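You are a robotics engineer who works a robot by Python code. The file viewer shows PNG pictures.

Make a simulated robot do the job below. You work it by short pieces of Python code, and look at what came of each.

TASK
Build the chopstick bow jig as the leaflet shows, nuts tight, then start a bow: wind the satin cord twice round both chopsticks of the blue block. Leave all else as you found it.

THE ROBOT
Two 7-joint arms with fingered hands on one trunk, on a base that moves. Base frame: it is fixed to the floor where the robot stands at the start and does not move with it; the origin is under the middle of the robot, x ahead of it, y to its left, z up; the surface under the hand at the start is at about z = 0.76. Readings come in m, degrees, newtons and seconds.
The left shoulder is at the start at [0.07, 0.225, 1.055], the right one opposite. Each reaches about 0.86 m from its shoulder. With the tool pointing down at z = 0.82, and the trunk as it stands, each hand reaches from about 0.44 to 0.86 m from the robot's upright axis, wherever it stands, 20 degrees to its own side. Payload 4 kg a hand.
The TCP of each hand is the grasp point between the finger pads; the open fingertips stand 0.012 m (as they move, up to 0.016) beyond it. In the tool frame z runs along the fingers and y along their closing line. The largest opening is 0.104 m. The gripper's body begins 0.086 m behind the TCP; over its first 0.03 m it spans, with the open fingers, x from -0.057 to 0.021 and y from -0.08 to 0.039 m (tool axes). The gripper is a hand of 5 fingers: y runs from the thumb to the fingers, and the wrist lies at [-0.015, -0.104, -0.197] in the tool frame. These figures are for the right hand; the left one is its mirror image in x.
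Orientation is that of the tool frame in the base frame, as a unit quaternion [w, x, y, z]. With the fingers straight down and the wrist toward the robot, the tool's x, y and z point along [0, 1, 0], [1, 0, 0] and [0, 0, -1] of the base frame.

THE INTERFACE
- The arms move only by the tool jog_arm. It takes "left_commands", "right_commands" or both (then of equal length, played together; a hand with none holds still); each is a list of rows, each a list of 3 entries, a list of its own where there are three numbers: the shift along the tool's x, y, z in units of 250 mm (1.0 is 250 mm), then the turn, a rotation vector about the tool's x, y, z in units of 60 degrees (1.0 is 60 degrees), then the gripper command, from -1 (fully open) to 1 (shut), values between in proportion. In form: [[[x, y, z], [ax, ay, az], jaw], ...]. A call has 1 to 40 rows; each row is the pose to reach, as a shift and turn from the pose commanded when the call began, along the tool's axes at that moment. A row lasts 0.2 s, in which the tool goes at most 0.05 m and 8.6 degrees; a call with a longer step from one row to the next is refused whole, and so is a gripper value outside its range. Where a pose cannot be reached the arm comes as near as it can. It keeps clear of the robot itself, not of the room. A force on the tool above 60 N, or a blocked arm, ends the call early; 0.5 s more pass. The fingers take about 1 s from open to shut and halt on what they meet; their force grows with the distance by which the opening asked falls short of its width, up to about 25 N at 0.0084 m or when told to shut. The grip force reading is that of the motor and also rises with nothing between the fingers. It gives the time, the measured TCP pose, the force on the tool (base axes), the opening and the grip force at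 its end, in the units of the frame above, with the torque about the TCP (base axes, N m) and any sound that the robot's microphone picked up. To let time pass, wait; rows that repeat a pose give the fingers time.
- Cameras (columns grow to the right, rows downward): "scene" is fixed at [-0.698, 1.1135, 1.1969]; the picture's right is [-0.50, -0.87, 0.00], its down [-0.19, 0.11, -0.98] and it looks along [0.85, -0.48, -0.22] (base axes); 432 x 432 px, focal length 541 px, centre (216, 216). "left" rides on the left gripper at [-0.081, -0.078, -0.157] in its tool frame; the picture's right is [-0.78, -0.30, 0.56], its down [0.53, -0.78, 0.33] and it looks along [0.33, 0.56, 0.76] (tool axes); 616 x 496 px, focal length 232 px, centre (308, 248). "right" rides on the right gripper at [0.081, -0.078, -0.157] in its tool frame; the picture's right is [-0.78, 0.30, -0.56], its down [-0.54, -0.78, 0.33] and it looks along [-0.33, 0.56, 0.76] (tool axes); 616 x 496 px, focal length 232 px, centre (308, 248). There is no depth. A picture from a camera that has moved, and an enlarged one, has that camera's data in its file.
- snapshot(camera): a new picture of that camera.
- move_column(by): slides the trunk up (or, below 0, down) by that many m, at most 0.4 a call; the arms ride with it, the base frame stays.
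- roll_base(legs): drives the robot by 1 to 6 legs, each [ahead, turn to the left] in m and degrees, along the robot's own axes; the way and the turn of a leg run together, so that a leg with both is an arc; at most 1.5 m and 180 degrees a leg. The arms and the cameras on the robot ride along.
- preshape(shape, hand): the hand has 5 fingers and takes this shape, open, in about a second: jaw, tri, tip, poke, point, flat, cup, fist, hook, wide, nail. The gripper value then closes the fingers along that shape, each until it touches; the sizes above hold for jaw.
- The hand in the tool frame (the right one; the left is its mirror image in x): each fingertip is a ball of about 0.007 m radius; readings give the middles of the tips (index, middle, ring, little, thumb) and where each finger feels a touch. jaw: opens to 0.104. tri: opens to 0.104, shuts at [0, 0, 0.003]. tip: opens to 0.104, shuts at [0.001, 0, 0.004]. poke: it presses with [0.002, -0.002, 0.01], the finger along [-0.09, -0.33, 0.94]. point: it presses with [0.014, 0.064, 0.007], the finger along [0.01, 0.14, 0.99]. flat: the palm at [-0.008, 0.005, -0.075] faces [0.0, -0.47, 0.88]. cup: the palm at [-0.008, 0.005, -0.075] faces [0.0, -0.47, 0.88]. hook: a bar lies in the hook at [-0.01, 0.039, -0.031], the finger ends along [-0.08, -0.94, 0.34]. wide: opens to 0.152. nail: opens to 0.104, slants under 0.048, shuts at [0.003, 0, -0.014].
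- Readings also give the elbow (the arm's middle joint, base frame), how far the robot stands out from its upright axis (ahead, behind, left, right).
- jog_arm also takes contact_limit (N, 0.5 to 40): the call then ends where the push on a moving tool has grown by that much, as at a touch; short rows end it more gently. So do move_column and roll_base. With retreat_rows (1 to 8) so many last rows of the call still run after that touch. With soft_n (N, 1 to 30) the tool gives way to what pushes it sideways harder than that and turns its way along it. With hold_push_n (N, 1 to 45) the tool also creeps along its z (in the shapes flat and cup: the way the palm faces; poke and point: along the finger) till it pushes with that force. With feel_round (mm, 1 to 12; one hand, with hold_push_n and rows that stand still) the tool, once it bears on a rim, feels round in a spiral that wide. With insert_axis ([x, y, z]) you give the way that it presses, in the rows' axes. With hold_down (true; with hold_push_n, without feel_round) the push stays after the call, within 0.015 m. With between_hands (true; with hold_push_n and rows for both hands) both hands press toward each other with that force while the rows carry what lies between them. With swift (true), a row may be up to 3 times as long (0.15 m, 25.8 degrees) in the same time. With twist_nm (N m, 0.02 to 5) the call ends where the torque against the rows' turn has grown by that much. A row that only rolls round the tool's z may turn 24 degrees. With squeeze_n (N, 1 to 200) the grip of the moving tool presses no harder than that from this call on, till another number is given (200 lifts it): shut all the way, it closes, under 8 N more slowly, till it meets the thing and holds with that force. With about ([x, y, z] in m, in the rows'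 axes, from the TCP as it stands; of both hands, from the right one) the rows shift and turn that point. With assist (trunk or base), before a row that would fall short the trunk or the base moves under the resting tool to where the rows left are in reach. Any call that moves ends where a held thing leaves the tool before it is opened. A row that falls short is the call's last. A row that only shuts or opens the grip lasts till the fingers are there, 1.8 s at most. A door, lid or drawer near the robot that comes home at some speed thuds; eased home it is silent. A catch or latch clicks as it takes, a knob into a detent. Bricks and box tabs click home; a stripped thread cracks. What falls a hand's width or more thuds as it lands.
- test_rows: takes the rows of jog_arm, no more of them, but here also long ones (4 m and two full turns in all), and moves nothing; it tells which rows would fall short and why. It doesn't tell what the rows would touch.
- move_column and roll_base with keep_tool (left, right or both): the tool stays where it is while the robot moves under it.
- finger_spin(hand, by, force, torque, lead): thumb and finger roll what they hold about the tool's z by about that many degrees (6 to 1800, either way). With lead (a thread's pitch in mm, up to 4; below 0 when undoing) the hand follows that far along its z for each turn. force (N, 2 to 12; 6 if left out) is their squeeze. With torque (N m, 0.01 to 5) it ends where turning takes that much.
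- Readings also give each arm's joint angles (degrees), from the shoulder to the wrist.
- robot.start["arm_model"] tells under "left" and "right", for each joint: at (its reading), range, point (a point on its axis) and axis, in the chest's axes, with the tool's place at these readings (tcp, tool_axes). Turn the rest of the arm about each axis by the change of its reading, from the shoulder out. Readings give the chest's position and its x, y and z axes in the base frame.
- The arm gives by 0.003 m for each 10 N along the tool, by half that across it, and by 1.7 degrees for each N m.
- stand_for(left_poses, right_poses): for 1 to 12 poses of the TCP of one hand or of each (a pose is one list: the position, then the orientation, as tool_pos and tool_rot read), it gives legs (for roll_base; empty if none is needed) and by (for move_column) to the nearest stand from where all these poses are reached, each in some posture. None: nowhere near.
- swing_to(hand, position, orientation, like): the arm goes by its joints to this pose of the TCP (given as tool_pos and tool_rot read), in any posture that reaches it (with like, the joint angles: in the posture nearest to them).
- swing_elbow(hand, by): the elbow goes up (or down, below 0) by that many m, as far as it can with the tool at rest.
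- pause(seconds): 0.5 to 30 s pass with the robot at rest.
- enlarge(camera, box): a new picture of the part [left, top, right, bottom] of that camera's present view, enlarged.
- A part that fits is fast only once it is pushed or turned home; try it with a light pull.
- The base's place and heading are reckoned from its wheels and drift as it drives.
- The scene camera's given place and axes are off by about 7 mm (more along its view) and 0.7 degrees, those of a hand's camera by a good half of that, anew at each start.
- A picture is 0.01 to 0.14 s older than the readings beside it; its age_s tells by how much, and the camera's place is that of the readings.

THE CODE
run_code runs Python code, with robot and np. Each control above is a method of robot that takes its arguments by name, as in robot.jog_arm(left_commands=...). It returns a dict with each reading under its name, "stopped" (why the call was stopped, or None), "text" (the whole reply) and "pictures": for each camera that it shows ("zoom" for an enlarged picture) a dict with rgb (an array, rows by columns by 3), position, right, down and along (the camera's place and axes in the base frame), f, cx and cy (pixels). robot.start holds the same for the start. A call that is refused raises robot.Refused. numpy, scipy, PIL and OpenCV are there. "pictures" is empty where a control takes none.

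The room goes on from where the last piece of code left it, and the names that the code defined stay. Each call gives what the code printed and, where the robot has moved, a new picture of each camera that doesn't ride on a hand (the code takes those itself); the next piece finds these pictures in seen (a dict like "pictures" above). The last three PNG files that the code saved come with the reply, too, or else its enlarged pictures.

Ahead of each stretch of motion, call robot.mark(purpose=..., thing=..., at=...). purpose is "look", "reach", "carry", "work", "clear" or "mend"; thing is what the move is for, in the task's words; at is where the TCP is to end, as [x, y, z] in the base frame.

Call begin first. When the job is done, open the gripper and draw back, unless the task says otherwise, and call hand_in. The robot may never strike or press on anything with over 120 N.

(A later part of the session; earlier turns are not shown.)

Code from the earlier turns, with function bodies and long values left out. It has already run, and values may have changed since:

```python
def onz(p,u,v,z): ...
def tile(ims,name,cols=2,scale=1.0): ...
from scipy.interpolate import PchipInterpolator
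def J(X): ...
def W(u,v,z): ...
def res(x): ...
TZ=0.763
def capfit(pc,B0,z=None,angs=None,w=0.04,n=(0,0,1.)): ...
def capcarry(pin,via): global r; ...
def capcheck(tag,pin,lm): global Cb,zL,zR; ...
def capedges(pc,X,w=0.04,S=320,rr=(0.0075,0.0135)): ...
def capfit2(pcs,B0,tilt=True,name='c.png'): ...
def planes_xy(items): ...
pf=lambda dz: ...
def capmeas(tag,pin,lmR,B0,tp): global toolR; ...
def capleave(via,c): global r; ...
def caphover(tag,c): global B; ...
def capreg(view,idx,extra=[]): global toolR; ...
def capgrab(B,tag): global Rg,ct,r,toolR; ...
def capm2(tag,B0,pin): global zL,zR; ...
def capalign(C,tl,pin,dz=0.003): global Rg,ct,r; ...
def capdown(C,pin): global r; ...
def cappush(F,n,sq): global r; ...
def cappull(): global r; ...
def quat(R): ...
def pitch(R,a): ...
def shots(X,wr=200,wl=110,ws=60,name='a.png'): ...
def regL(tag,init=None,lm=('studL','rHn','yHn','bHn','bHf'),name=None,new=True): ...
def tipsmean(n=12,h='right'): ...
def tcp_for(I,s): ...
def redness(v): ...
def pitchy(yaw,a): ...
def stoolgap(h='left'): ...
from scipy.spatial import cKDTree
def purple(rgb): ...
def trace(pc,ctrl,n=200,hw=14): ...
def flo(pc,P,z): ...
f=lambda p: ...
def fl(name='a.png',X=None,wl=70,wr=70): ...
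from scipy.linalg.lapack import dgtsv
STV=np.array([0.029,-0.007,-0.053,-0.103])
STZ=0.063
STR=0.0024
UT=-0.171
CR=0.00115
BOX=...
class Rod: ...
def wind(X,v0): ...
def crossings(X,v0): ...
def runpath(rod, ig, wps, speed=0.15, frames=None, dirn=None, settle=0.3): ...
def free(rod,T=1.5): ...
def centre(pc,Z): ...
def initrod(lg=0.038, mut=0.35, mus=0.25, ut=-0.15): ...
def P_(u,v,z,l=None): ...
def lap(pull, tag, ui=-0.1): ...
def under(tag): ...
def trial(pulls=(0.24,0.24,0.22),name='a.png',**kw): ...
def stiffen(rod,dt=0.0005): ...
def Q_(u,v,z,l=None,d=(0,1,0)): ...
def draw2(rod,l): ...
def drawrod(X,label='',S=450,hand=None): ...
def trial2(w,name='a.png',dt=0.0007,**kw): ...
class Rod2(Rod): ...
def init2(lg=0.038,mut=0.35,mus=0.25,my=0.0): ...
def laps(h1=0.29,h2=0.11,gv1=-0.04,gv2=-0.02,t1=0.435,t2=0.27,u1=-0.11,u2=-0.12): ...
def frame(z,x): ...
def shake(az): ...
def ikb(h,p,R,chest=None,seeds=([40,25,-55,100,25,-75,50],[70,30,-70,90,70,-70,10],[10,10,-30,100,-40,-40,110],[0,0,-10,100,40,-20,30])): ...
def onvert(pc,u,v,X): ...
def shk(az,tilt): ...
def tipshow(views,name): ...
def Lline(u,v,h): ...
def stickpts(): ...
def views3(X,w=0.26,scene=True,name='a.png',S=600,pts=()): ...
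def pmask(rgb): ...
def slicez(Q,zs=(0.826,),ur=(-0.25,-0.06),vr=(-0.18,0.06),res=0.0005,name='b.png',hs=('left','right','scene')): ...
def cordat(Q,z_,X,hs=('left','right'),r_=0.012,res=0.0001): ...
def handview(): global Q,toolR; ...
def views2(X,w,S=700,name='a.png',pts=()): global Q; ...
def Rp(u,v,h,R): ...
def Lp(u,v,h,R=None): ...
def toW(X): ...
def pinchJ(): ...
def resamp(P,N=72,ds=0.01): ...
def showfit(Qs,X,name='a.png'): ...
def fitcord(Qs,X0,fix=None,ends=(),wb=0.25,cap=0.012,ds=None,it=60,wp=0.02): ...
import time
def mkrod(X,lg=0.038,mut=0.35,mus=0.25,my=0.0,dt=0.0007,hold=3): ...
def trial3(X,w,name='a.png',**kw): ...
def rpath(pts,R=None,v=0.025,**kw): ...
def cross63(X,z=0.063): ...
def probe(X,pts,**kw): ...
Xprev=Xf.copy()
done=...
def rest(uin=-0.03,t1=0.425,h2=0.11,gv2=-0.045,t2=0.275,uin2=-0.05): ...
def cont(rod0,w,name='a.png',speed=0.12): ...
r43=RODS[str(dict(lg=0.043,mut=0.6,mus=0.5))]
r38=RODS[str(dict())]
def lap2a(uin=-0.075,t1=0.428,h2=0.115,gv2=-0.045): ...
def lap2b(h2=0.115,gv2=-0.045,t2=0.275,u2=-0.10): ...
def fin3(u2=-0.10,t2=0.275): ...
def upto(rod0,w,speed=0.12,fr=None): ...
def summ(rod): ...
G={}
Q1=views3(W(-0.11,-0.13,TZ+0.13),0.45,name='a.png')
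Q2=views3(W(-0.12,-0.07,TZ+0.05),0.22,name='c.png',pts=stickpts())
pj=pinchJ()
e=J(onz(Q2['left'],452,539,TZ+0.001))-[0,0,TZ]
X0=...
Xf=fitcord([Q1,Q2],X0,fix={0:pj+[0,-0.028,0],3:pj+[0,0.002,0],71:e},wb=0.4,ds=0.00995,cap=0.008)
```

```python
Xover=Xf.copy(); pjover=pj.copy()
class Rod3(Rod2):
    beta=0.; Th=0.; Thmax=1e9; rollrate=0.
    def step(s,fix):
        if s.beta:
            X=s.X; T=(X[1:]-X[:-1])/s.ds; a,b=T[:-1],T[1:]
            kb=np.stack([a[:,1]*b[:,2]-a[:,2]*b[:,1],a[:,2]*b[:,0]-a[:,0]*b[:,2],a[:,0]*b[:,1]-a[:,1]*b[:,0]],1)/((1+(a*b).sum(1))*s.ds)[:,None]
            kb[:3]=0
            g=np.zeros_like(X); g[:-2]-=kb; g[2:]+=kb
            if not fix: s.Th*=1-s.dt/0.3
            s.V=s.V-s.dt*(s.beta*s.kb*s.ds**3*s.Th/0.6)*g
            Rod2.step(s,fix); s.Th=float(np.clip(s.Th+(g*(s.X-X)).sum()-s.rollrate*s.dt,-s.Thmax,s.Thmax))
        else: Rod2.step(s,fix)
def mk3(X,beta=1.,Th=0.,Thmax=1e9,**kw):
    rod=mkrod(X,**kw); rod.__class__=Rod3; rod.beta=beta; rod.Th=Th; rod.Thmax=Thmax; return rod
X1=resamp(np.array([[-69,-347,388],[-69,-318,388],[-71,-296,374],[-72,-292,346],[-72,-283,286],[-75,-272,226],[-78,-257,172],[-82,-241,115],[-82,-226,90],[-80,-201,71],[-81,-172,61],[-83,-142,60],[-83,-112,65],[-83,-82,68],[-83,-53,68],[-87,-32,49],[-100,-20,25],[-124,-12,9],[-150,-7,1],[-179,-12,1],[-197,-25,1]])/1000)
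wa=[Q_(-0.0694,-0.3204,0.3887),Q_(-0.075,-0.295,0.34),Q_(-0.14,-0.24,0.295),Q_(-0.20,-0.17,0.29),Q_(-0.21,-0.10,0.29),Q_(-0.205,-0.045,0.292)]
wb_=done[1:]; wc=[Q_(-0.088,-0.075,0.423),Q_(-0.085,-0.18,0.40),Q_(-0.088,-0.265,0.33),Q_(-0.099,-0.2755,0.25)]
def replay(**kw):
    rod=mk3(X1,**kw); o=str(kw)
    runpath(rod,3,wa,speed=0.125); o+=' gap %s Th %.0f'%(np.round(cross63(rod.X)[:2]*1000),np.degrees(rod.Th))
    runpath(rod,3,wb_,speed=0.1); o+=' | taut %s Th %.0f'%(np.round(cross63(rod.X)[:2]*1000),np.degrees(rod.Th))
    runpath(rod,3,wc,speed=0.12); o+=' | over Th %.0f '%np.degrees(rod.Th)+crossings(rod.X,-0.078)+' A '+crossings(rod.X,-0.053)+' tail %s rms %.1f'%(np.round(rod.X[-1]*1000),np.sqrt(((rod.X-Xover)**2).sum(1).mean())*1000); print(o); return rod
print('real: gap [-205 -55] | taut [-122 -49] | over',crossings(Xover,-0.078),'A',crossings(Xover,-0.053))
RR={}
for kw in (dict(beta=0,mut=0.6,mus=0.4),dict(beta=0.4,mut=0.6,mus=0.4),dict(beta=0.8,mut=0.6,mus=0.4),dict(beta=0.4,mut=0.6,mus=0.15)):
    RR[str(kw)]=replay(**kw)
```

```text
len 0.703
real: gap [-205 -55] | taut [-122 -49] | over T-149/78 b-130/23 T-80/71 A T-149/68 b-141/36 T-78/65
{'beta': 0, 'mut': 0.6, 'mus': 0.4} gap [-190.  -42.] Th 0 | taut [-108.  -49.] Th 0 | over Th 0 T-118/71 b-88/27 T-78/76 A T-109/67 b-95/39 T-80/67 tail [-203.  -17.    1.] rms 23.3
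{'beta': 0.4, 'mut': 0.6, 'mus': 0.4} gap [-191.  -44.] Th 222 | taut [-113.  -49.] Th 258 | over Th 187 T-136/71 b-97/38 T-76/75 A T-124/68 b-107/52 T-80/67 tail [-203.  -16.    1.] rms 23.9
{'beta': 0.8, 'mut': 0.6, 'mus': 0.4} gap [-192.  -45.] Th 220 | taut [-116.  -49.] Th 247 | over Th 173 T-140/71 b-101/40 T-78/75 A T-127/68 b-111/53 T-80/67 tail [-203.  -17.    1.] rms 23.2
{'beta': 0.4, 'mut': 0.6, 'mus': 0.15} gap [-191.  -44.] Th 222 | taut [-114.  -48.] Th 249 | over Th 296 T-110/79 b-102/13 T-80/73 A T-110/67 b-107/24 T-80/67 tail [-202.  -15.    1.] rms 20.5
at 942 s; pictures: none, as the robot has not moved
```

```python
BL=np.array([b[0] for b in BOX]).T+0.003; BH=np.array([b[1] for b in BOX]).T-0.003
def dot(a,b): return a[0]*b[0]+a[1]*b[1]+a[2]*b[2]
class Many:
    def __init__(s,Xs,P,dt=0.0005):
        s.B=len(Xs); s.N=N=len(Xs[0]); s.M=M=s.B*N; s.ds=0.01; s.dt=dt; s.kc=0.25/dt**2; s.P=P
        s.X=np.ascontiguousarray(np.vstack(Xs).T); s.V=np.zeros_like(s.X); s.k=np.tile(np.arange(N),s.B); s.b=np.repeat(np.arange(s.B),N)
        g=lambda n,d=0.:np.array([p.get(n,d) for p in P],float)
        s.lg=g('lg',0.038); kb=9.81*s.lg**3/s.ds**4; s.mid=((s.k>0)&(s.k<N-1))[1:-1]*1.; s.kb=kb[s.b][1:-1]*s.mid
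        s.k2=(g('r2',1.)*kb)[s.b][1:-1]*s.mid; s.ey=(g('my')*1e-6/s.lg**3/g('r2',1.)*s.ds**2)[s.b][1:-1]
        s.kt=g('beta')*kb*s.ds**3/0.6; s.Th=np.radians(g('Th')); s.Tm=np.radians(g('Tm',1e5)); s.mut=g('mut',0.5)[s.b]; s.mus=g('mus',0.4)[s.b]
        s.ok=(s.k<N-1)[:-1]*1.; s.tw=((s.k>3)&(s.k<N-1))[1:-1]*1.
        s.fb=np.zeros((3,len(BOX)*M)); s.fs=np.zeros((3,4*M)); s.cnt=0; s.Ke=np.zeros((3,M-2)); s.Kp=s.X[:,:-2]-2*s.X[:,1:-1]+s.X[:,2:]; s.Tmax=np.zeros(s.B)
        s.i3=np.arange(s.B)*N+3
    def rod(s,b): return s.X[:,b*s.N:(b+1)*s.N].T.copy()
    def cand(s):
        X=s.X; D=X[:,None]-np.clip(X[:,None],BL[:,:,None],BH[:,:,None]); s.cb,s.cn=np.nonzero(dot(D,D)<0.009**2); s.ci=s.cb*s.M+s.cn; s.lo=BL[:,s.cb]; s.hi=BH[:,s.cb]
        Mi=(X[:,1:]+X[:,:-1])/2; d2=np.minimum(Mi[0]-UT,0)**2+(Mi[1]-STV[:,None])**2+(Mi[2]-STZ)**2; sb,s.sn=np.nonzero((d2<0.013**2)&(s.ok>0)); s.si=sb*s.M+s.sn; s.so=np.stack([0*sb+UT,STV[sb],0*sb+STZ])
        Mi[0]+=s.b[:-1]*2.+(1-s.ok); pr=cKDTree(Mi.T).query_pairs(0.0155,output_type='ndarray'); s.pr=pr[pr[:,1]-pr[:,0]>3].T
    def add(s,A,i,F):
        for c in range(3): A[c]+=np.bincount(i,F[c],s.M)
    def step(s,hp=None,hd=None,droll=0.):
        X,V,dt,ds=s.X,s.V,s.dt,s.ds
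        if s.cnt%16==0: s.cand()
        s.cnt+=1; A=-3.0*V; A[2]-=9.81
        E=X[:,1:]-X[:,:-1]; K=E[:,1:]-E[:,:-1]; T0=E/ds*s.ok
        Tn=T0[:,1:]+T0[:,:-1]; Tn/=np.sqrt(dot(Tn,Tn))+1e-9; dK=K-s.Kp; s.Kp=K; e=s.Ke+dK; e-=dot(e,Tn)*Tn; e*=np.minimum(1,s.ey/(np.sqrt(dot(e,e))+1e-12)); s.Ke=e
        F=s.kb*(K+(0.0003/dt)*dK)+s.k2*e
        a,b=T0[:,:-1],T0[:,1:]; kb=np.stack([a[1]*b[2]-a[2]*b[1],a[2]*b[0]-a[0]*b[2],a[0]*b[1]-a[1]*b[0]])*(s.tw/((1.0001+dot(a,b))*ds))
        G=kb*(s.kt*s.Th)[s.b[1:-1]]
        A[:,:-2]+=G-F; A[:,1:-1]+=2*F; A[:,2:]-=F+G
        if len(s.cn):
            x=X[:,s.cn]; v=V[:,s.cn]; D=x-np.clip(x,s.lo,s.hi); d=np.sqrt(dot(D,D))+1e-9; n=D/d; pen=0.003+CR-d; fn=np.maximum(s.kc*pen-200*dot(v,n),0)*(pen>0)
            f=s.fb[:,s.ci]-0.5*s.kc*dt*v; f-=dot(f,n)*n; f*=np.minimum(1,s.mut[s.cn]*fn/(np.sqrt(dot(f,f))+1e-12)); s.fb[:,s.ci]=f; s.add(A,s.cn,fn*n+f)
        if len(s.sn):
            i=s.sn; e=E[:,i]; P=X[:,i]-s.so; t=np.clip(-(P[1]*e[1]+P[2]*e[2])/(e[1]**2+e[2]**2+1e-12),0,1); t=np.where(P[0]+t*e[0]<0,np.clip(-dot(P,e)/ds**2,0,1),t)
            D=P+t*e; D[0]=np.minimum(D[0],0); d=np.sqrt(dot(D,D))+1e-9; n=D/d; pen=STR+CR-d; v=V[:,i]*(1-t)+V[:,i+1]*t; fn=np.maximum(s.kc*pen-200*dot(v,n),0)*(pen>0)
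            f=s.fs[:,s.si]-0.5*s.kc*dt*v; f-=dot(f,n)*n; f*=np.minimum(1,s.mus[i]*fn/(np.sqrt(dot(f,f))+1e-12)); s.fs[:,s.si]=f; F=fn*n+f; s.add(A,np.r_[i,i+1],np.hstack([F*(1-t),F*t]))
        if s.pr.shape[1]:
            i,j=s.pr; a=E[:,i]; b=E[:,j]; r_=X[:,i]-X[:,j]; L2=ds**2; ab=dot(a,b); ar=dot(a,r_); br=dot(b,r_)
            t=np.clip((ab*br-ar*L2)/(L2*L2-ab*ab+1e-12),0,1); u=np.clip((ab*t+br)/L2,0,1); t=np.clip((ab*u-ar)/L2,0,1); D=r_+t*a-u*b; d=np.sqrt(dot(D,D))+1e-9; m=d<2*CR
            if m.any():
                i,j,t,u,D,d=i[m],j[m],t[m],u[m],D[:,m],d[m]; n=D/d; fn=0.4*s.kc*(2*CR-d); vr=V[:,i]*(1-t)+V[:,i+1]*t-V[:,j]*(1-u)-V[:,j+1]*u; vt=vr-dot(vr,n)*n
                F=fn*n-vt*np.minimum(s.mus[i]*fn/(np.sqrt(dot(vt,vt))+1e-9),0.3/dt); s.add(A,np.r_[i,i+1,j,j+1],np.hstack([F*(1-t),F*t,-F*(1-u),-F*u]))
        Y=X+dt*(V+dt*A); w=np.ones(s.M)
        if hp is not None: Y[:,s.i3]=hp; Y[:,s.i3+1]=hp+ds*hd; w[s.i3]=w[s.i3+1]=1e-6
        E2=Y[:,1:]-Y[:,:-1]; L=np.sqrt(dot(E2,E2)); T1=E2/L*s.ok
        l=dgtsv(-w[1:-1]*dot(T1[:,1:],T0[:,:-1]),(w[:-1]+w[1:])*dot(T1,T0)+1e-4,-w[1:-1]*dot(T1[:,:-1],T0[:,1:]),(L-ds)*s.ok)[3]; G=l*T0; Y[:,:-1]+=w[:-1]*G; Y[:,1:]-=w[1:]*G
        dX=Y-X; s.Th=np.clip(s.Th+np.bincount(s.b[1:-1],dot(kb,dX[:,2:]-dX[:,:-2]),s.B)-droll,-s.Tm,s.Tm)
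        if hp is None: s.Th*=1-dt/s.relax
        s.V=dX/dt; s.X=Y; s.T=l[s.i3+3]/dt**2*ds/9.81
        if s.cnt>400: s.Tf=0.99*s.Tf+0.01*s.T; s.Tmax=np.maximum(s.Tmax,s.Tf)
    Tf=0.; relax=0.5; yaw=0.; roll=0.
    def run(s,wps,speed=0.12,settle=0.4):
        # wps: array (K,5) or (K,B,5): u,v,h,yaw,roll (degrees)
        wps=np.array([np.broadcast_to(np.array(w,float),(s.B,5)) for w in wps]); p0=np.c_[s.X[:,s.i3].T,np.zeros(s.B)+s.yaw,np.zeros(s.B)+s.roll]; Pn=np.concatenate([p0[None],wps])
        d=np.diff(Pn,axis=0); c=np.r_[0,np.cumsum(np.maximum(np.maximum(np.linalg.norm(d[...,:3],axis=2).max(1)/speed,np.abs(d[...,3:]).max((1,2))/40),0.1))]
        ts=np.minimum(np.arange(0,c[-1]+settle,s.dt),c[-1]); f_=PchipInterpolator(c,Pn); r0=p0[:,4]
        for k0 in range(0,len(ts),1000):
            for q in f_(ts[k0:k0+1000]):
                y=np.radians(q[:,3]); s.step(q[:,:3].T,np.stack([-np.sin(y),np.cos(y),0*y]),np.radians(q[:,4]-r0)); r0=q[:,4]
        s.yaw=Pn[-1,:,3]; s.roll=Pn[-1,:,4]; return s
    def free(s,T=2.):
        for i in range(int(T/s.dt)): s.step()
        return s
def links(X):
    Y=mkrod(X).X; Y[:4]=Y[4]-np.arange(4,0,-1)[:,None]*np.array([0,0.01,0]); return Y
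def w5(ws): return [tuple(w[0])+(0,0) for w in ws]
def cdist(Xa,Xb):
    t=np.linspace(0,71,500); f_=lambda X:np.stack([np.interp(t,np.arange(72),X[:,k]) for k in range(3)],1)
    return np.sqrt((cKDTree(f_(Xa)).query(Xb[5:])[0]**2).mean()/2+(cKDTree(f_(Xb)).query(Xa[5:])[0]**2).mean()/2)*1000
def replayM(P):
    m=Many([links(X1)]*len(P),P); out=[]
    m.run(w5(wa),0.125); e1=[cdist(m.rod(b),Xprev) for b in range(m.B)]; c1=[cross63(m.rod(b))[:2] for b in range(m.B)]
    m.run(w5(wb_),0.1); c2=[cross63(m.rod(b))[0] for b in range(m.B)]
    m.run(w5(wc),0.12); e3=[cdist(m.rod(b),Xover) for b in range(m.B)]
    for b in range(m.B): out.append((np.nan_to_num(np.hypot(e1[b],e3[b]),nan=99),P[b],'e %.1f %.1f gap %s taut %.0f Th %.0f '%(e1[b],e3[b],np.round(c1[b]*1000),c2[b]*1000,np.degrees(m.Th[b]))+crossings(m.rod(b),-0.078)))
    return m,out
rng=np.random.default_rng(0)
P=[dict(lg=round(rng.uniform(0.03,0.048),3),my=int(rng.choice([0,50,150,300,500])),beta=round(rng.uniform(0,1.5),2),Th=int(rng.uniform(-150,150)),mut=round(rng.uniform(0.3,1.0),2),mus=round(rng.uniform(0.15,0.8),2)) for i in range(40)]
t0=time.time(); m,out=replayM(P); print(time.time()-t0); OUT=list(out)
for o in sorted(out,key=lambda o:o[0]): print(round(o[0],1),o[1],o[2])
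```

```text
38.114781856536865
9.7 {'lg': 0.042, 'my': 300, 'beta': 0.98, 'Th': 56, 'mut': 0.57, 'mus': 0.24} e 6.1 7.5 gap [-197.  -52.] taut -118 Th 261 T-144/75 b-113/24 T-75/74
11.7 {'lg': 0.048, 'my': 300, 'beta': 0.69, 'Th': 77, 'mut': 0.65, 'mus': 0.49} e 8.3 8.3 gap [-196.  -46.] taut -121 Th 261 T-152/78 b-113/28 T-72/74
14.7 {'lg': 0.042, 'my': 150, 'beta': 1.39, 'Th': 74, 'mut': 0.9, 'mus': 0.31} e 6.0 13.4 gap [-198.  -55.] taut -121 Th 206 T-157/69 b-111/39 T-74/73
15.1 {'lg': 0.046, 'my': 150, 'beta': 0.87, 'Th': -91, 'mut': 0.67, 'mus': 0.49} e 9.7 11.6 gap [-193.  -43.] taut -118 Th 125 T-139/77 b-105/24 T-71/75
15.4 {'lg': 0.044, 'my': 500, 'beta': 0.36, 'Th': 112, 'mut': 0.34, 'mus': 0.37} e 7.3 13.6 gap [-196.  -48.] taut -116 Th 355 T-128/77 b-105/19 T-72/74
16.6 {'lg': 0.048, 'my': 50, 'beta': 0.47, 'Th': -95, 'mut': 0.92, 'mus': 0.68} e 12.5 10.9 gap [-190.  -39.] taut -119 Th 108 T-145/77 b-105/27 T-71/76
16.8 {'lg': 0.048, 'my': 300, 'beta': 1.44, 'Th': -105, 'mut': 0.98, 'mus': 0.73} e 8.8 14.3 gap [-194.  -46.] taut -123 Th 46 T-154/72 b-107/38 T-71/75
17.0 {'lg': 0.045, 'my': 0, 'beta': 0.43, 'Th': -26, 'mut': 0.87, 'mus': 0.56} e 10.3 13.6 gap [-192.  -43.] taut -118 Th 177 T-140/74 b-103/29 T-72/76
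17.4 {'lg': 0.045, 'my': 50, 'beta': 0.35, 'Th': 90, 'mut': 0.95, 'mus': 0.32} e 9.4 14.7 gap [-193.  -43.] taut -118 Th 357 T-124/83 b-109/13 T-74/74
17.5 {'lg': 0.047, 'my': 150, 'beta': 0.55, 'Th': 15, 'mut': 0.72, 'mus': 0.7} e 9.9 14.4 gap [-193.  -43.] taut -121 Th 170 T-152/71 b-105/37 T-72/75
17.7 {'lg': 0.04, 'my': 500, 'beta': 0.45, 'Th': -23, 'mut': 0.32, 'mus': 0.23} e 7.3 16.2 gap [-196.  -48.] taut -114 Th 241 T-121/75 b-104/19 T-76/73
18.3 {'lg': 0.044, 'my': 500, 'beta': 0.62, 'Th': 70, 'mut': 0.8, 'mus': 0.76} e 6.0 17.2 gap [-196.  -53.] taut -122 Th 209 T-150/70 b-106/42 T-74/74
19.1 {'lg': 0.043, 'my': 500, 'beta': 0.47, 'Th': -4, 'mut': 0.92, 'mus': 0.76} e 6.4 18.0 gap [-195.  -54.] taut -119 Th 148 T-146/71 b-104/41 T-75/74
19.5 {'lg': 0.04, 'my': 150, 'beta': 0.9, 'Th': 138, 'mut': 0.35, 'mus': 0.47} e 6.7 18.3 gap [-197.  -48.] taut -120 Th 274 T-147/70 b-105/43 T-74/74
19.8 {'lg': 0.041, 'my': 50, 'beta': 1.09, 'Th': 13, 'mut': 0.95, 'mus': 0.68} e 6.9 18.6 gap [-195.  -50.] taut -120 Th 145 T-148/69 b-104/44 T-75/74
19.9 {'lg': 0.042, 'my': 150, 'beta': 0.92, 'Th': -34, 'mut': 1.0, 'mus': 0.79} e 7.2 18.5 gap [-194.  -50.] taut -120 Th 107 T-147/70 b-103/43 T-75/74
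20.0 {'lg': 0.035, 'my': 500, 'beta': 1.42, 'Th': -111, 'mut': 0.91, 'mus': 0.19} e 8.9 17.9 gap [-194.  -62.] taut -114 Th 110 T-130/70 b-106/32 T-80/72
20.5 {'lg': 0.041, 'my': 150, 'beta': 1.08, 'Th': -145, 'mut': 0.83, 'mus': 0.48} e 7.6 19.0 gap [-193.  -49.] taut -115 Th 64 T-132/71 b-96/34 T-75/76
20.9 {'lg': 0.04, 'my': 150, 'beta': 0.66, 'Th': 129, 'mut': 0.33, 'mus': 0.63} e 7.6 19.5 gap [-196.  -46.] taut -119 Th 272 T-144/70 b-103/43 T-75/73
21.3 {'lg': 0.036, 'my': 500, 'beta': 1.29, 'Th': 114, 'mut': 0.66, 'mus': 0.37} e 7.4 19.9 gap [-198.  -61.] taut -119 Th 258 T-144/70 b-106/43 T-76/73
21.4 {'lg': 0.037, 'my': 0, 'beta': 1.31, 'Th': -8, 'mut': 0.94, 'mus': 0.65} e 6.9 20.3 gap [-195.  -54.] taut -118 Th 141 T-141/70 b-105/44 T-79/74
21.5 {'lg': 0.045, 'my': 150, 'beta': 0.01, 'Th': -40, 'mut': 0.36, 'mus': 0.57} e 11.2 18.4 gap [-192.  -40.] taut -115 Th 244 T-114/79 b-101/18 T-75/75
21.9 {'lg': 0.043, 'my': 50, 'beta': 0.58, 'Th': -131, 'mut': 0.81, 'mus': 0.21} e 9.9 19.5 gap [-192.  -44.] taut -115 Th 161 T-114/81 b-101/10 T-76/74
22.0 {'lg': 0.038, 'my': 500, 'beta': 1.43, 'Th': 0, 'mut': 0.6, 'mus': 0.55} e 6.2 21.2 gap [-198.  -57.] taut -119 Th 142 T-142/70 b-102/45 T-75/73
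22.1 {'lg': 0.048, 'my': 150, 'beta': 0.48, 'Th': -93, 'mut': 0.77, 'mus': 0.28} e 11.9 18.6 gap [-191.  -40.] taut -116 Th 186 T-120/86 b-108/9 T-73/74
23.1 {'lg': 0.038, 'my': 500, 'beta': 0.84, 'Th': -72, 'mut': 0.47, 'mus': 0.73} e 6.1 22.3 gap [-196.  -52.] taut -115 Th 97 T-136/71 b-99/43 T-78/73
23.4 {'lg': 0.036, 'my': 150, 'beta': 0.86, 'Th': -53, 'mut': 0.72, 'mus': 0.37} e 7.4 22.2 gap [-194.  -54.] taut -112 Th 138 T-131/71 b-98/40 T-78/74
23.7 {'lg': 0.041, 'my': 150, 'beta': 0.06, 'Th': -145, 'mut': 0.87, 'mus': 0.74} e 7.9 22.3 gap [-193.  -48.] taut -112 Th 41 T-133/71 b-94/42 T-78/75
24.7 {'lg': 0.037, 'my': 300, 'beta': 0.64, 'Th': -3, 'mut': 0.98, 'mus': 0.65} e 8.1 23.3 gap [-194.  -60.] taut -114 Th 177 T-131/72 b-98/43 T-78/73
25.2 {'lg': 0.037, 'my': 50, 'beta': 0.34, 'Th': 36, 'mut': 0.36, 'mus': 0.69} e 9.4 23.4 gap [-194.  -42.] taut -111 Th 220 T-131/71 b-95/43 T-78/73
25.7 {'lg': 0.047, 'my': 0, 'beta': 0.1, 'Th': 102, 'mut': 0.35, 'mus': 0.37} e 14.6 21.1 gap [-188.  -38.] taut -114 Th 391 T-113/85 b-103/9 T-72/74
25.7 {'lg': 0.033, 'my': 500, 'beta': 1.01, 'Th': 64, 'mut': 0.42, 'mus': 0.41} e 5.6 25.1 gap [-199.  -54.] taut -113 Th 247 T-129/72 b-98/43 T-78/72
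26.3 {'lg': 0.032, 'my': 0, 'beta': 1.39, 'Th': 140, 'mut': 0.31, 'mus': 0.71} e 8.1 25.1 gap [-198.  -47.] taut -116 Th 266 T-132/69 b-102/49 T-78/71
26.4 {'lg': 0.033, 'my': 500, 'beta': 1.19, 'Th': -80, 'mut': 0.34, 'mus': 0.41} e 5.9 25.8 gap [-198.  -50.] taut -111 Th 120 T-125/72 b-95/42 T-78/73
26.7 {'lg': 0.032, 'my': 150, 'beta': 1.47, 'Th': 21, 'mut': 0.3, 'mus': 0.65} e 7.1 25.8 gap [-197.  -49.] taut -114 Th 195 T-127/71 b-101/46 T-79/71
27.0 {'lg': 0.034, 'my': 500, 'beta': 0.19, 'Th': -63, 'mut': 0.71, 'mus': 0.51} e 7.1 26.0 gap [-195.  -57.] taut -107 Th 153 T-123/72 b-92/42 T-80/73
27.3 {'lg': 0.033, 'my': 500, 'beta': 1.36, 'Th': -137, 'mut': 0.88, 'mus': 0.42} e 8.7 25.8 gap [-195.  -62.] taut -110 Th 68 T-125/72 b-94/42 T-79/73
27.4 {'lg': 0.034, 'my': 300, 'beta': 0.55, 'Th': -118, 'mut': 0.74, 'mus': 0.75} e 7.9 26.2 gap [-193.  -58.] taut -109 Th 96 T-121/72 b-95/42 T-80/72
28.0 {'lg': 0.034, 'my': 150, 'beta': 0.14, 'Th': 24, 'mut': 0.51, 'mus': 0.59} e 7.4 27.0 gap [-194.  -50.] taut -106 Th 253 T-117/72 b-92/42 T-80/73
31.0 {'lg': 0.03, 'my': 50, 'beta': 0.05, 'Th': 68, 'mut': 0.42, 'mus': 0.71} e 8.6 29.7 gap [-194.  -46.] taut -100 Th 348 T-103/73 b-92/42 T-81/71
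at 942 s; pictures: none, as the robot has not moved
```

```python
def samp(n):
    return [dict(lg=round(rng.uniform(0.036,0.05),3),my=int(rng.uniform(100,900)),r2=round(rng.uniform(0.5,2.0),1),beta=round(rng.uniform(0.5,1.6),2),Th=int(rng.uniform(-60,220)),mut=round(rng.uniform(0.3,0.9),2),mus=round(rng.uniform(0.12,0.45),2)) for i in range(n)]
MS=[]
for k in range(2):
    m,out=replayM(samp(48)); OUT+=out; MS.append((m,out))
for o in sorted(OUT,key=lambda o:o[0])[:20]: print(round(o[0],1),o[1],o[2])
```

```text
7.9 {'lg': 0.043, 'my': 513, 'r2': 1.8, 'beta': 0.9, 'Th': 175, 'mut': 0.6, 'mus': 0.15} e 5.4 5.8 gap [-200.  -57.] taut -120 Th 368 T-150/76 b-117/24 T-74/73
8.5 {'lg': 0.043, 'my': 791, 'r2': 1.6, 'beta': 0.82, 'Th': 154, 'mut': 0.64, 'mus': 0.15} e 5.9 6.1 gap [-199.  -59.] taut -122 Th 353 T-149/77 b-116/24 T-76/73
8.9 {'lg': 0.046, 'my': 384, 'r2': 1.9, 'beta': 1.33, 'Th': 16, 'mut': 0.86, 'mus': 0.13} e 5.4 7.0 gap [-199.  -52.] taut -121 Th 229 T-150/80 b-120/19 T-74/73
9.7 {'lg': 0.042, 'my': 300, 'beta': 0.98, 'Th': 56, 'mut': 0.57, 'mus': 0.24} e 6.1 7.5 gap [-197.  -52.] taut -118 Th 261 T-144/75 b-113/24 T-75/74
9.7 {'lg': 0.045, 'my': 680, 'r2': 0.6, 'beta': 0.89, 'Th': 85, 'mut': 0.56, 'mus': 0.13} e 5.8 7.8 gap [-200.  -48.] taut -123 Th 295 T-149/81 b-119/18 T-74/73
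10.2 {'lg': 0.046, 'my': 480, 'r2': 0.7, 'beta': 0.6, 'Th': 146, 'mut': 0.82, 'mus': 0.41} e 6.3 8.0 gap [-197.  -50.] taut -121 Th 336 T-149/77 b-114/28 T-73/74
10.2 {'lg': 0.046, 'my': 634, 'r2': 1.1, 'beta': 0.65, 'Th': 125, 'mut': 0.75, 'mus': 0.17} e 6.0 8.2 gap [-197.  -53.] taut -120 Th 352 T-143/82 b-117/16 T-75/73
10.2 {'lg': 0.047, 'my': 810, 'r2': 1.4, 'beta': 0.89, 'Th': 87, 'mut': 0.44, 'mus': 0.38} e 6.0 8.3 gap [-198.  -53.] taut -122 Th 259 T-155/78 b-115/29 T-71/73
10.4 {'lg': 0.044, 'my': 409, 'r2': 1.4, 'beta': 1.15, 'Th': 35, 'mut': 0.48, 'mus': 0.3} e 5.9 8.5 gap [-198.  -52.] taut -120 Th 219 T-148/76 b-114/29 T-74/74
10.4 {'lg': 0.046, 'my': 397, 'r2': 0.8, 'beta': 0.95, 'Th': 62, 'mut': 0.9, 'mus': 0.4} e 5.9 8.6 gap [-198.  -52.] taut -122 Th 240 T-151/75 b-114/30 T-73/74
10.8 {'lg': 0.044, 'my': 214, 'r2': 0.5, 'beta': 0.98, 'Th': 153, 'mut': 0.67, 'mus': 0.23} e 5.9 9.0 gap [-198.  -51.] taut -119 Th 306 T-160/74 b-117/32 T-72/73
10.8 {'lg': 0.041, 'my': 158, 'r2': 1.2, 'beta': 0.97, 'Th': 58, 'mut': 0.65, 'mus': 0.16} e 6.6 8.6 gap [-196.  -51.] taut -117 Th 278 T-139/75 b-112/22 T-76/74
10.9 {'lg': 0.045, 'my': 255, 'r2': 1.5, 'beta': 1.33, 'Th': -38, 'mut': 0.53, 'mus': 0.23} e 7.9 7.5 gap [-196.  -47.] taut -118 Th 179 T-143/79 b-113/20 T-72/73
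11.1 {'lg': 0.044, 'my': 253, 'r2': 0.7, 'beta': 1.06, 'Th': 168, 'mut': 0.43, 'mus': 0.14} e 4.6 10.0 gap [-202.  -50.] taut -122 Th 304 T-164/73 b-119/33 T-69/73
11.1 {'lg': 0.047, 'my': 280, 'r2': 1.0, 'beta': 0.96, 'Th': 91, 'mut': 0.37, 'mus': 0.25} e 7.9 7.8 gap [-197.  -47.] taut -119 Th 263 T-158/78 b-119/25 T-68/73
11.5 {'lg': 0.048, 'my': 642, 'r2': 1.1, 'beta': 1.13, 'Th': 97, 'mut': 0.86, 'mus': 0.25} e 5.8 9.9 gap [-199.  -54.] taut -120 Th 248 T-165/78 b-119/31 T-70/73
11.7 {'lg': 0.048, 'my': 300, 'beta': 0.69, 'Th': 77, 'mut': 0.65, 'mus': 0.49} e 8.3 8.3 gap [-196.  -46.] taut -121 Th 261 T-152/78 b-113/28 T-72/74
12.0 {'lg': 0.041, 'my': 702, 'r2': 1.2, 'beta': 1.15, 'Th': -24, 'mut': 0.74, 'mus': 0.21} e 6.2 10.2 gap [-197.  -56.] taut -118 Th 174 T-143/73 b-111/28 T-77/73
12.4 {'lg': 0.04, 'my': 602, 'r2': 0.9, 'beta': 0.73, 'Th': 115, 'mut': 0.6, 'mus': 0.18} e 5.7 10.9 gap [-198.  -54.] taut -118 Th 316 T-142/73 b-110/28 T-77/73
12.4 {'lg': 0.05, 'my': 818, 'r2': 1.9, 'beta': 1.16, 'Th': 84, 'mut': 0.8, 'mus': 0.34} e 5.6 11.0 gap [-200.  -56.] taut -122 Th 227 T-168/78 b-121/33 T-70/73
at 942 s; pictures: none, as the robot has not moved
```

```python
best=[o[1] for o in sorted(OUT,key=lambda o:o[0])[:12]]
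ENS=[best[i] for i in (0,1,2,3,5,7,8,11)]
mE,outE=replayM(ENS)
def expand(m,rep,idx=None):
    idx=list(range(m.B))*rep if idx is None else idx; n=Many([m.rod(b) for b in idx],[m.P[b] for b in idx],m.dt); N=m.N
    Ke=np.pad(m.Ke,((0,0),(1,1))); n.Ke=np.hstack([Ke[:,b*N:(b+1)*N] for b in idx])[:,1:-1]; n.Th=m.Th[idx].copy()
    n.yaw=(np.zeros(m.B)+m.yaw)[idx]; n.roll=(np.zeros(m.B)+m.roll)[idx]; return n
def strat(m,paths):
    # paths: list (one for each way) of equally long lists of 5-tuples
    nE=m.B//len(paths); return np.repeat(np.array(paths,float).transpose(1,0,2),nE,axis=1)
def rep(m,nS,labels=None,v0=-0.078):
    nE=m.B//nS
    for k in range(nS):
        print('way',k,labels[k] if labels else '')
        for b in range(k*nE,(k+1)*nE):
            X=m.rod(b); print('    w %.2f %.2f Th %4.0f Tmax %.1f '%(wind(X,-0.053),wind(X,-0.103),np.degrees(m.Th[b]),m.Tmax[b])+crossings(X,v0),'end',np.round(X[-1]*1000).astype(int).tolist())
def draws(m,bs,lab=''): return [drawrod(m.rod(b),lab+' %d\n'%b+crossings(m.rod(b),-0.078),hand=m.rod(b)[3]) for b in bs]
def way(yaw,roll=0,uin=-0.03,h2=0.115,gv=-0.04):
    c,s_=np.cos(np.radians(yaw)),np.sin(np.radians(yaw)); o=np.array([0.022*s_,0.022*(1-c),0,0,0])
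    A=[np.array(w)+o*f for w,f in (((uin,-0.22,0.30,yaw*0.5,roll*0.5),0.5),((uin,-0.25,0.24,yaw,roll),1))]
    Bp=[np.array(w)+o for w in ((-0.085,-0.25,h2+0.06,yaw,roll),(-0.15,-0.21,h2+0.01,yaw,roll),(-0.195,-0.15,h2,yaw,roll),(-0.205,-0.08,h2,yaw,roll),(-0.2,gv,h2,yaw,roll))]
    return A,Bp
ways=[way(0),way(-130),way(-130,roll=180),way(0,uin=0.02),way(-130,uin=0.02),way(-130,uin=-0.06)]
m=expand(mE,len(ways)); m.run(strat(m,[w[0] for w in ways])); rep(m,len(ways)); fr=draws(m,range(0,48,8),'in')
m.run(strat(m,[w[1] for w in ways])); rep(m,len(ways)); fr+=draws(m,range(0,48,8),'gap')+draws(m,range(3,48,8),'gap'); tile(fr,'a.png',6)
```

```text
way 0 
    w -1.56 -1.48 Th  495 Tmax 0.3 T-83/80 b-93/2 T-74/73 end [-197, -18, 1]
    w -1.56 -1.48 Th  484 Tmax 0.3 T-78/81 b-90/1 T-76/73 end [-197, -18, 1]
    w -1.56 -1.47 Th  340 Tmax 0.3 T-84/83 b-97/1 T-74/73 end [-199, -16, 1]
    w -1.56 -1.47 Th  376 Tmax 0.3 T-85/79 b-100/5 T-77/73 end [-202, -15, 1]
    w -1.56 -1.47 Th  430 Tmax 0.3 T-102/81 b-113/10 T-75/73 end [-202, -16, 1]
    w -1.56 -1.47 Th  346 Tmax 0.3 T-112/80 b-111/11 T-72/73 end [-192, -17, 1]
    w -1.56 -1.47 Th  316 Tmax 0.3 T-103/78 b-110/11 T-75/73 end [-200, -15, 1]
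    w -1.56 -1.47 Th  405 Tmax 0.3 T-74/80 b-90/1 T-77/73 end [-202, -14, 1]
way 1 
    w -1.53 -1.43 Th  391 Tmax 0.3 T-72/77 b-86/3 T-74/73 end [-197, -18, 1]
    w -1.53 -1.43 Th  369 Tmax 0.3 T-72/78 b-83/3 T-75/73 end [-197, -18, 1]
    w -1.52 -1.43 Th  239 Tmax 0.3 T-71/79 b-88/3 T-73/74 end [-199, -16, 1]
    w -1.52 -1.42 Th  267 Tmax 0.3 T-75/76 b-97/10 T-77/73 end [-202, -15, 1]
    w -1.52 -1.43 Th  315 Tmax 0.3 T-94/77 b-111/16 T-74/73 end [-202, -16, 1]
    w -1.52 -1.43 Th  236 Tmax 0.3 T-100/77 b-107/15 T-72/73 end [-192, -17, 1]
    w -1.52 -1.42 Th  208 Tmax 0.3 T-92/75 b-107/15 T-75/73 end [-200, -15, 1]
    w -1.52 -1.42 Th  281 Tmax 0.3 T-74/78 b-90/2 T-77/73 end [-202, -14, 1]
way 2 
    w -1.53 -1.43 Th  215 Tmax 0.3 T-71/78 b-84/3 T-74/73 end [-197, -18, 1]
    w -1.53 -1.43 Th  194 Tmax 0.3 T-71/78 b-83/3 T-74/73 end [-197, -18, 1]
    w -1.52 -1.43 Th   67 Tmax 0.3 T-68/80 b-87/2 T-73/73 end [-199, -16, 1]
    w -1.52 -1.42 Th  103 Tmax 0.3 T-70/78 b-93/5 T-77/73 end [-202, -15, 1]
    w -1.52 -1.43 Th  148 Tmax 0.3 T-89/77 b-112/16 T-74/73 end [-202, -16, 1]
    w -1.52 -1.43 Th   77 Tmax 0.3 T-91/77 b-106/14 T-72/73 end [-192, -17, 1]
    w -1.52 -1.42 Th   70 Tmax 0.3 T-74/76 b-99/9 T-76/73 end [-200, -15, 1]
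    w -1.52 -1.42 Th  106 Tmax 0.3 T-72/78 b-90/2 T-77/73 end [-202, -14, 1]
way 3 
    w -1.56 -1.48 Th  517 Tmax 0.3 T-63/79 b-89/8 T-72/73 end [-197, -18, 1]
    w -1.56 -1.48 Th  494 Tmax 0.3 T-64/79 b-85/8 T-71/73 end [-197, -18, 1]
    w -1.56 -1.47 Th  363 Tmax 0.3 T-62/82 b-92/7 T-72/73 end [-199, -16, 1]
    w -1.56 -1.47 Th  399 Tmax 0.3 T-63/78 b-100/14 T-76/73 end [-202, -15, 1]
    w -1.56 -1.47 Th  493 Tmax 0.3 T-61/81 b-100/12 T-74/73 end [-202, -16, 1]
    w -1.56 -1.47 Th  414 Tmax 0.3 T-66/77 b-103/15 T-72/73 end [-192, -17, 1]
    w -1.56 -1.47 Th  378 Tmax 0.3 T-62/78 b-102/13 T-75/73 end [-199, -16, 1]
    w -1.56 -1.47 Th  406 Tmax 0.3 T-66/80 b-93/8 T-76/73 end [-202, -14, 1]
way 4 
    w -1.53 -1.43 Th  380 Tmax 0.3 T-65/77 b-89/12 T-71/73 end [-197, -18, 1]
    w -1.53 -1.43 Th  357 Tmax 0.3 T-64/77 b-82/13 T-69/73 end [-197, -18, 1]
    w -1.52 -1.43 Th  231 Tmax 0.3 T-61/79 b-91/12 T-70/74 end [-199, -16, 1]
    w -1.52 -1.42 Th  270 Tmax 0.3 T-63/76 b-98/18 T-76/73 end [-202, -15, 1]
    w -1.52 -1.43 Th  364 Tmax 0.3 T-60/78 b-101/20 T-74/73 end [-202, -16, 1]
    w -1.52 -1.43 Th  300 Tmax 0.3 T-58/78 b-96/16 T-72/73 end [-192, -17, 1]
    w -1.52 -1.42 Th  249 Tmax 0.3 T-61/76 b-100/19 T-74/73 end [-199, -16, 1]
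    w -1.52 -1.42 Th  276 Tmax 0.3 T-63/77 b-93/12 T-75/73 end [-201, -14, 1]
way 5 
    w -1.53 -1.43 Th  350 Tmax 0.3 T-99/76 b-97/5 T-75/73 end [-197, -18, 1]
    w -1.53 -1.43 Th  343 Tmax 0.3 T-92/78 b-92/3 T-76/73 end [-197, -18, 1]
    w -1.52 -1.43 Th  213 Tmax 0.3 T-92/80 b-96/1 T-74/74 end [-199, -16, 1]
    w -1.52 -1.42 Th  225 Tmax 0.3 T-101/76 b-106/11 T-77/73 end [-202, -15, 1]
    w -1.52 -1.43 Th  266 Tmax 0.3 T-122/79 b-115/16 T-74/73 end [-202, -16, 1]
    w -1.52 -1.43 Th  189 Tmax 0.3 T-127/78 b-112/16 T-72/73 end [-192, -17, 1]
    w -1.52 -1.42 Th  166 Tmax 0.3 T-117/77 b-112/15 T-75/73 end [-200, -15, 1]
    w -1.52 -1.42 Th  274 Tmax 0.3 T-85/77 b-92/1 T-78/73 end [-202, -14, 1]
way 0 
    w -0.47 -0.26 Th  195 Tmax 0.3 T-166/78 x-191/5 b-91/3 T-72/73 end [-195, -19, 1]
    w -0.47 -0.26 Th  183 Tmax 0.3 T-164/79 x-187/7 b-87/3 T-71/72 end [-194, -20, 1]
    w -0.47 -1.26 Th   10 Tmax 0.3 b-153/52 x-189/1 b-95/2 T-70/73 end [-199, -18, 1]
    w -1.47 -1.25 Th   11 Tmax 0.3 b-158/7 x-184/1 b-93/2 T-76/73 end [-201, -16, 1]
    w -2.47 -2.26 Th  662 Tmax 0.3 b-158/34 T-99/73 b-108/1 T-75/73 end [-202, -16, 1]
    w -2.47 -2.26 Th  603 Tmax 0.3 b-165/12 T-121/75 b-106/11 T-72/73 end [-191, -17, 1]
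    w -2.47 -2.25 Th  540 Tmax 0.3 b-166/34 T-108/73 b-107/2 T-75/73 end [-199, -16, 1]
    w -1.47 -1.25 Th    2 Tmax 0.3 b-165/1 b-165/1 b-85/1 T-77/73 end [-201, -16, 1]
way 1 
    w -1.27 -2.16 Th  517 Tmax 0.3 x-194/48 T-112/72 b-85/1 T-73/73 end [-197, -18, 1]
    w -1.27 -2.16 Th  505 Tmax 0.3 x-190/48 T-104/72 b-83/2 T-73/73 end [-197, -18, 1]
    w -1.26 -2.16 Th  333 Tmax 0.3 x-203/62 T-122/72 b-89/1 T-72/74 end [-199, -16, 1]
    w -1.26 -2.16 Th  438 Tmax 0.3 x-174/44 T-89/72 b-92/1 T-77/73 end [-202, -15, 1]
    w -2.27 -2.16 Th  542 Tmax 0.3 x-175/27 T-101/75 b-106/15 T-75/73 end [-202, -16, 1]
    w -1.27 -2.16 Th  457 Tmax 0.3 x-185/33 T-106/75 b-104/14 T-72/73 end [-192, -17, 1]
    w -2.26 -2.16 Th  419 Tmax 0.3 x-181/25 T-101/74 b-102/14 T-75/73 end [-199, -16, 1]
    w -1.26 -2.16 Th  445 Tmax 0.3 x-174/39 T-94/72 b-90/1 T-77/73 end [-202, -14, 1]
way 2 
    w -1.27 -2.16 Th  369 Tmax 0.3 x-178/45 T-91/72 b-85/1 T-73/73 end [-197, -18, 1]
    w -1.27 -2.16 Th  356 Tmax 0.3 x-176/44 T-88/73 b-84/2 T-73/73 end [-197, -18, 1]
    w -1.27 -2.16 Th  212 Tmax 0.3 x-179/50 T-89/72 b-87/1 T-72/73 end [-199, -17, 1]
    w -1.26 -2.16 Th  280 Tmax 0.3 b-159/46 T-78/75 b-92/1 T-79/73 end [-202, -15, 1]
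    w -2.27 -2.16 Th  375 Tmax 0.3 b-168/25 T-96/76 b-107/15 T-75/73 end [-202, -16, 1]
    w -1.27 -2.16 Th  297 Tmax 0.3 x-176/35 T-94/74 b-100/10 T-73/73 end [-192, -17, 1]
    w -1.26 -2.16 Th  249 Tmax 0.3 b-167/46 T-81/73 b-93/1 T-76/73 end [-199, -16, 1]
    w -2.26 -2.16 Th  280 Tmax 0.3 b-169/34 T-90/74 b-90/1 T-80/73 end [-202, -14, 1]
way 3 
    w -0.47 -0.26 Th  204 Tmax 0.3 T-165/79 x-187/6 b-86/2 T-70/73 end [-194, -19, 1]
    w -0.47 -0.26 Th  194 Tmax 0.3 T-165/79 x-183/7 b-83/3 T-69/72 end [-193, -18, 1]
    w -0.47 -1.26 Th   21 Tmax 0.3 b-154/53 x-186/2 b-90/2 T-69/73 end [-198, -18, 1]
    w -0.47 -1.25 Th   73 Tmax 0.3 b-161/50 x-193/2 b-90/2 T-76/73 end [-201, -16, 1]
    w -2.47 -2.26 Th  639 Tmax 0.3 b-147/49 T-78/71 b-99/1 T-75/73 end [-202, -16, 1]
    w -0.47 -1.26 Th   82 Tmax 0.3 b-169/46 x-197/9 b-100/2 T-72/73 end [-187, -20, 1]
    w -1.47 -1.26 Th    8 Tmax 0.3 b-158/18 x-189/2 b-95/1 T-75/73 end [-195, -17, 1]
    w -1.47 -1.25 Th    1 Tmax 0.3 b-156/1 b-168/1 b-86/2 T-77/73 end [-201, -15, 1]
way 4 
    w -1.27 -2.16 Th  518 Tmax 0.3 x-193/48 T-110/72 b-87/1 T-72/73 end [-197, -18, 1]
    w -1.27 -2.16 Th  507 Tmax 0.3 x-188/49 T-100/72 b-80/2 T-70/73 end [-197, -18, 1]
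    w -1.26 -2.16 Th  318 Tmax 0.3 x-206/66 T-127/72 b-88/1 T-69/73 end [-199, -16, 1]
    w -1.26 -2.16 Th  471 Tmax 0.3 b-159/41 T-75/74 b-93/6 T-77/72 end [-202, -15, 1]
    w -1.27 -2.16 Th  555 Tmax 0.3 b-164/49 T-73/74 b-97/6 T-75/72 end [-202, -16, 1]
    w -1.27 -1.16 Th  447 Tmax 0.3 x-172/80 T-67/71 b-94/1 T-73/73 end [-189, -17, 1]
    w -1.26 -2.16 Th  442 Tmax 0.3 b-164/48 T-74/74 b-97/6 T-76/72 end [-199, -16, 1]
    w -1.26 -2.16 Th  444 Tmax 0.3 x-174/39 T-92/72 b-90/1 T-76/73 end [-201, -14, 1]
way 5 
    w -1.27 -2.16 Th  509 Tmax 0.3 x-199/47 T-122/73 b-96/1 T-74/73 end [-197, -18, 1]
    w -1.27 -2.16 Th  509 Tmax 0.3 x-191/45 T-109/73 b-92/2 T-76/73 end [-197, -18, 1]
    w -1.26 -2.16 Th  329 Tmax 0.3 x-206/60 T-128/72 b-96/1 T-73/74 end [-199, -16, 1]
    w -2.26 -2.16 Th  439 Tmax 0.3 x-179/23 T-108/74 b-101/10 T-77/73 end [-202, -15, 1]
    w -2.27 -2.16 Th  514 Tmax 0.3 x-185/21 T-126/75 b-112/17 T-74/73 end [-202, -16, 1]
    w -1.27 -2.16 Th  428 Tmax 0.3 x-194/30 T-130/75 b-110/17 T-72/73 end [-192, -17, 1]
    w -2.26 -2.16 Th  399 Tmax 0.3 x-188/27 T-120/75 b-109/12 T-75/73 end [-200, -15, 1]
    w -2.26 -2.16 Th  453 Tmax 0.3 x-172/33 T-93/73 b-92/1 T-78/73 end [-202, -14, 1]
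at 942 s; pictures: a.png
```

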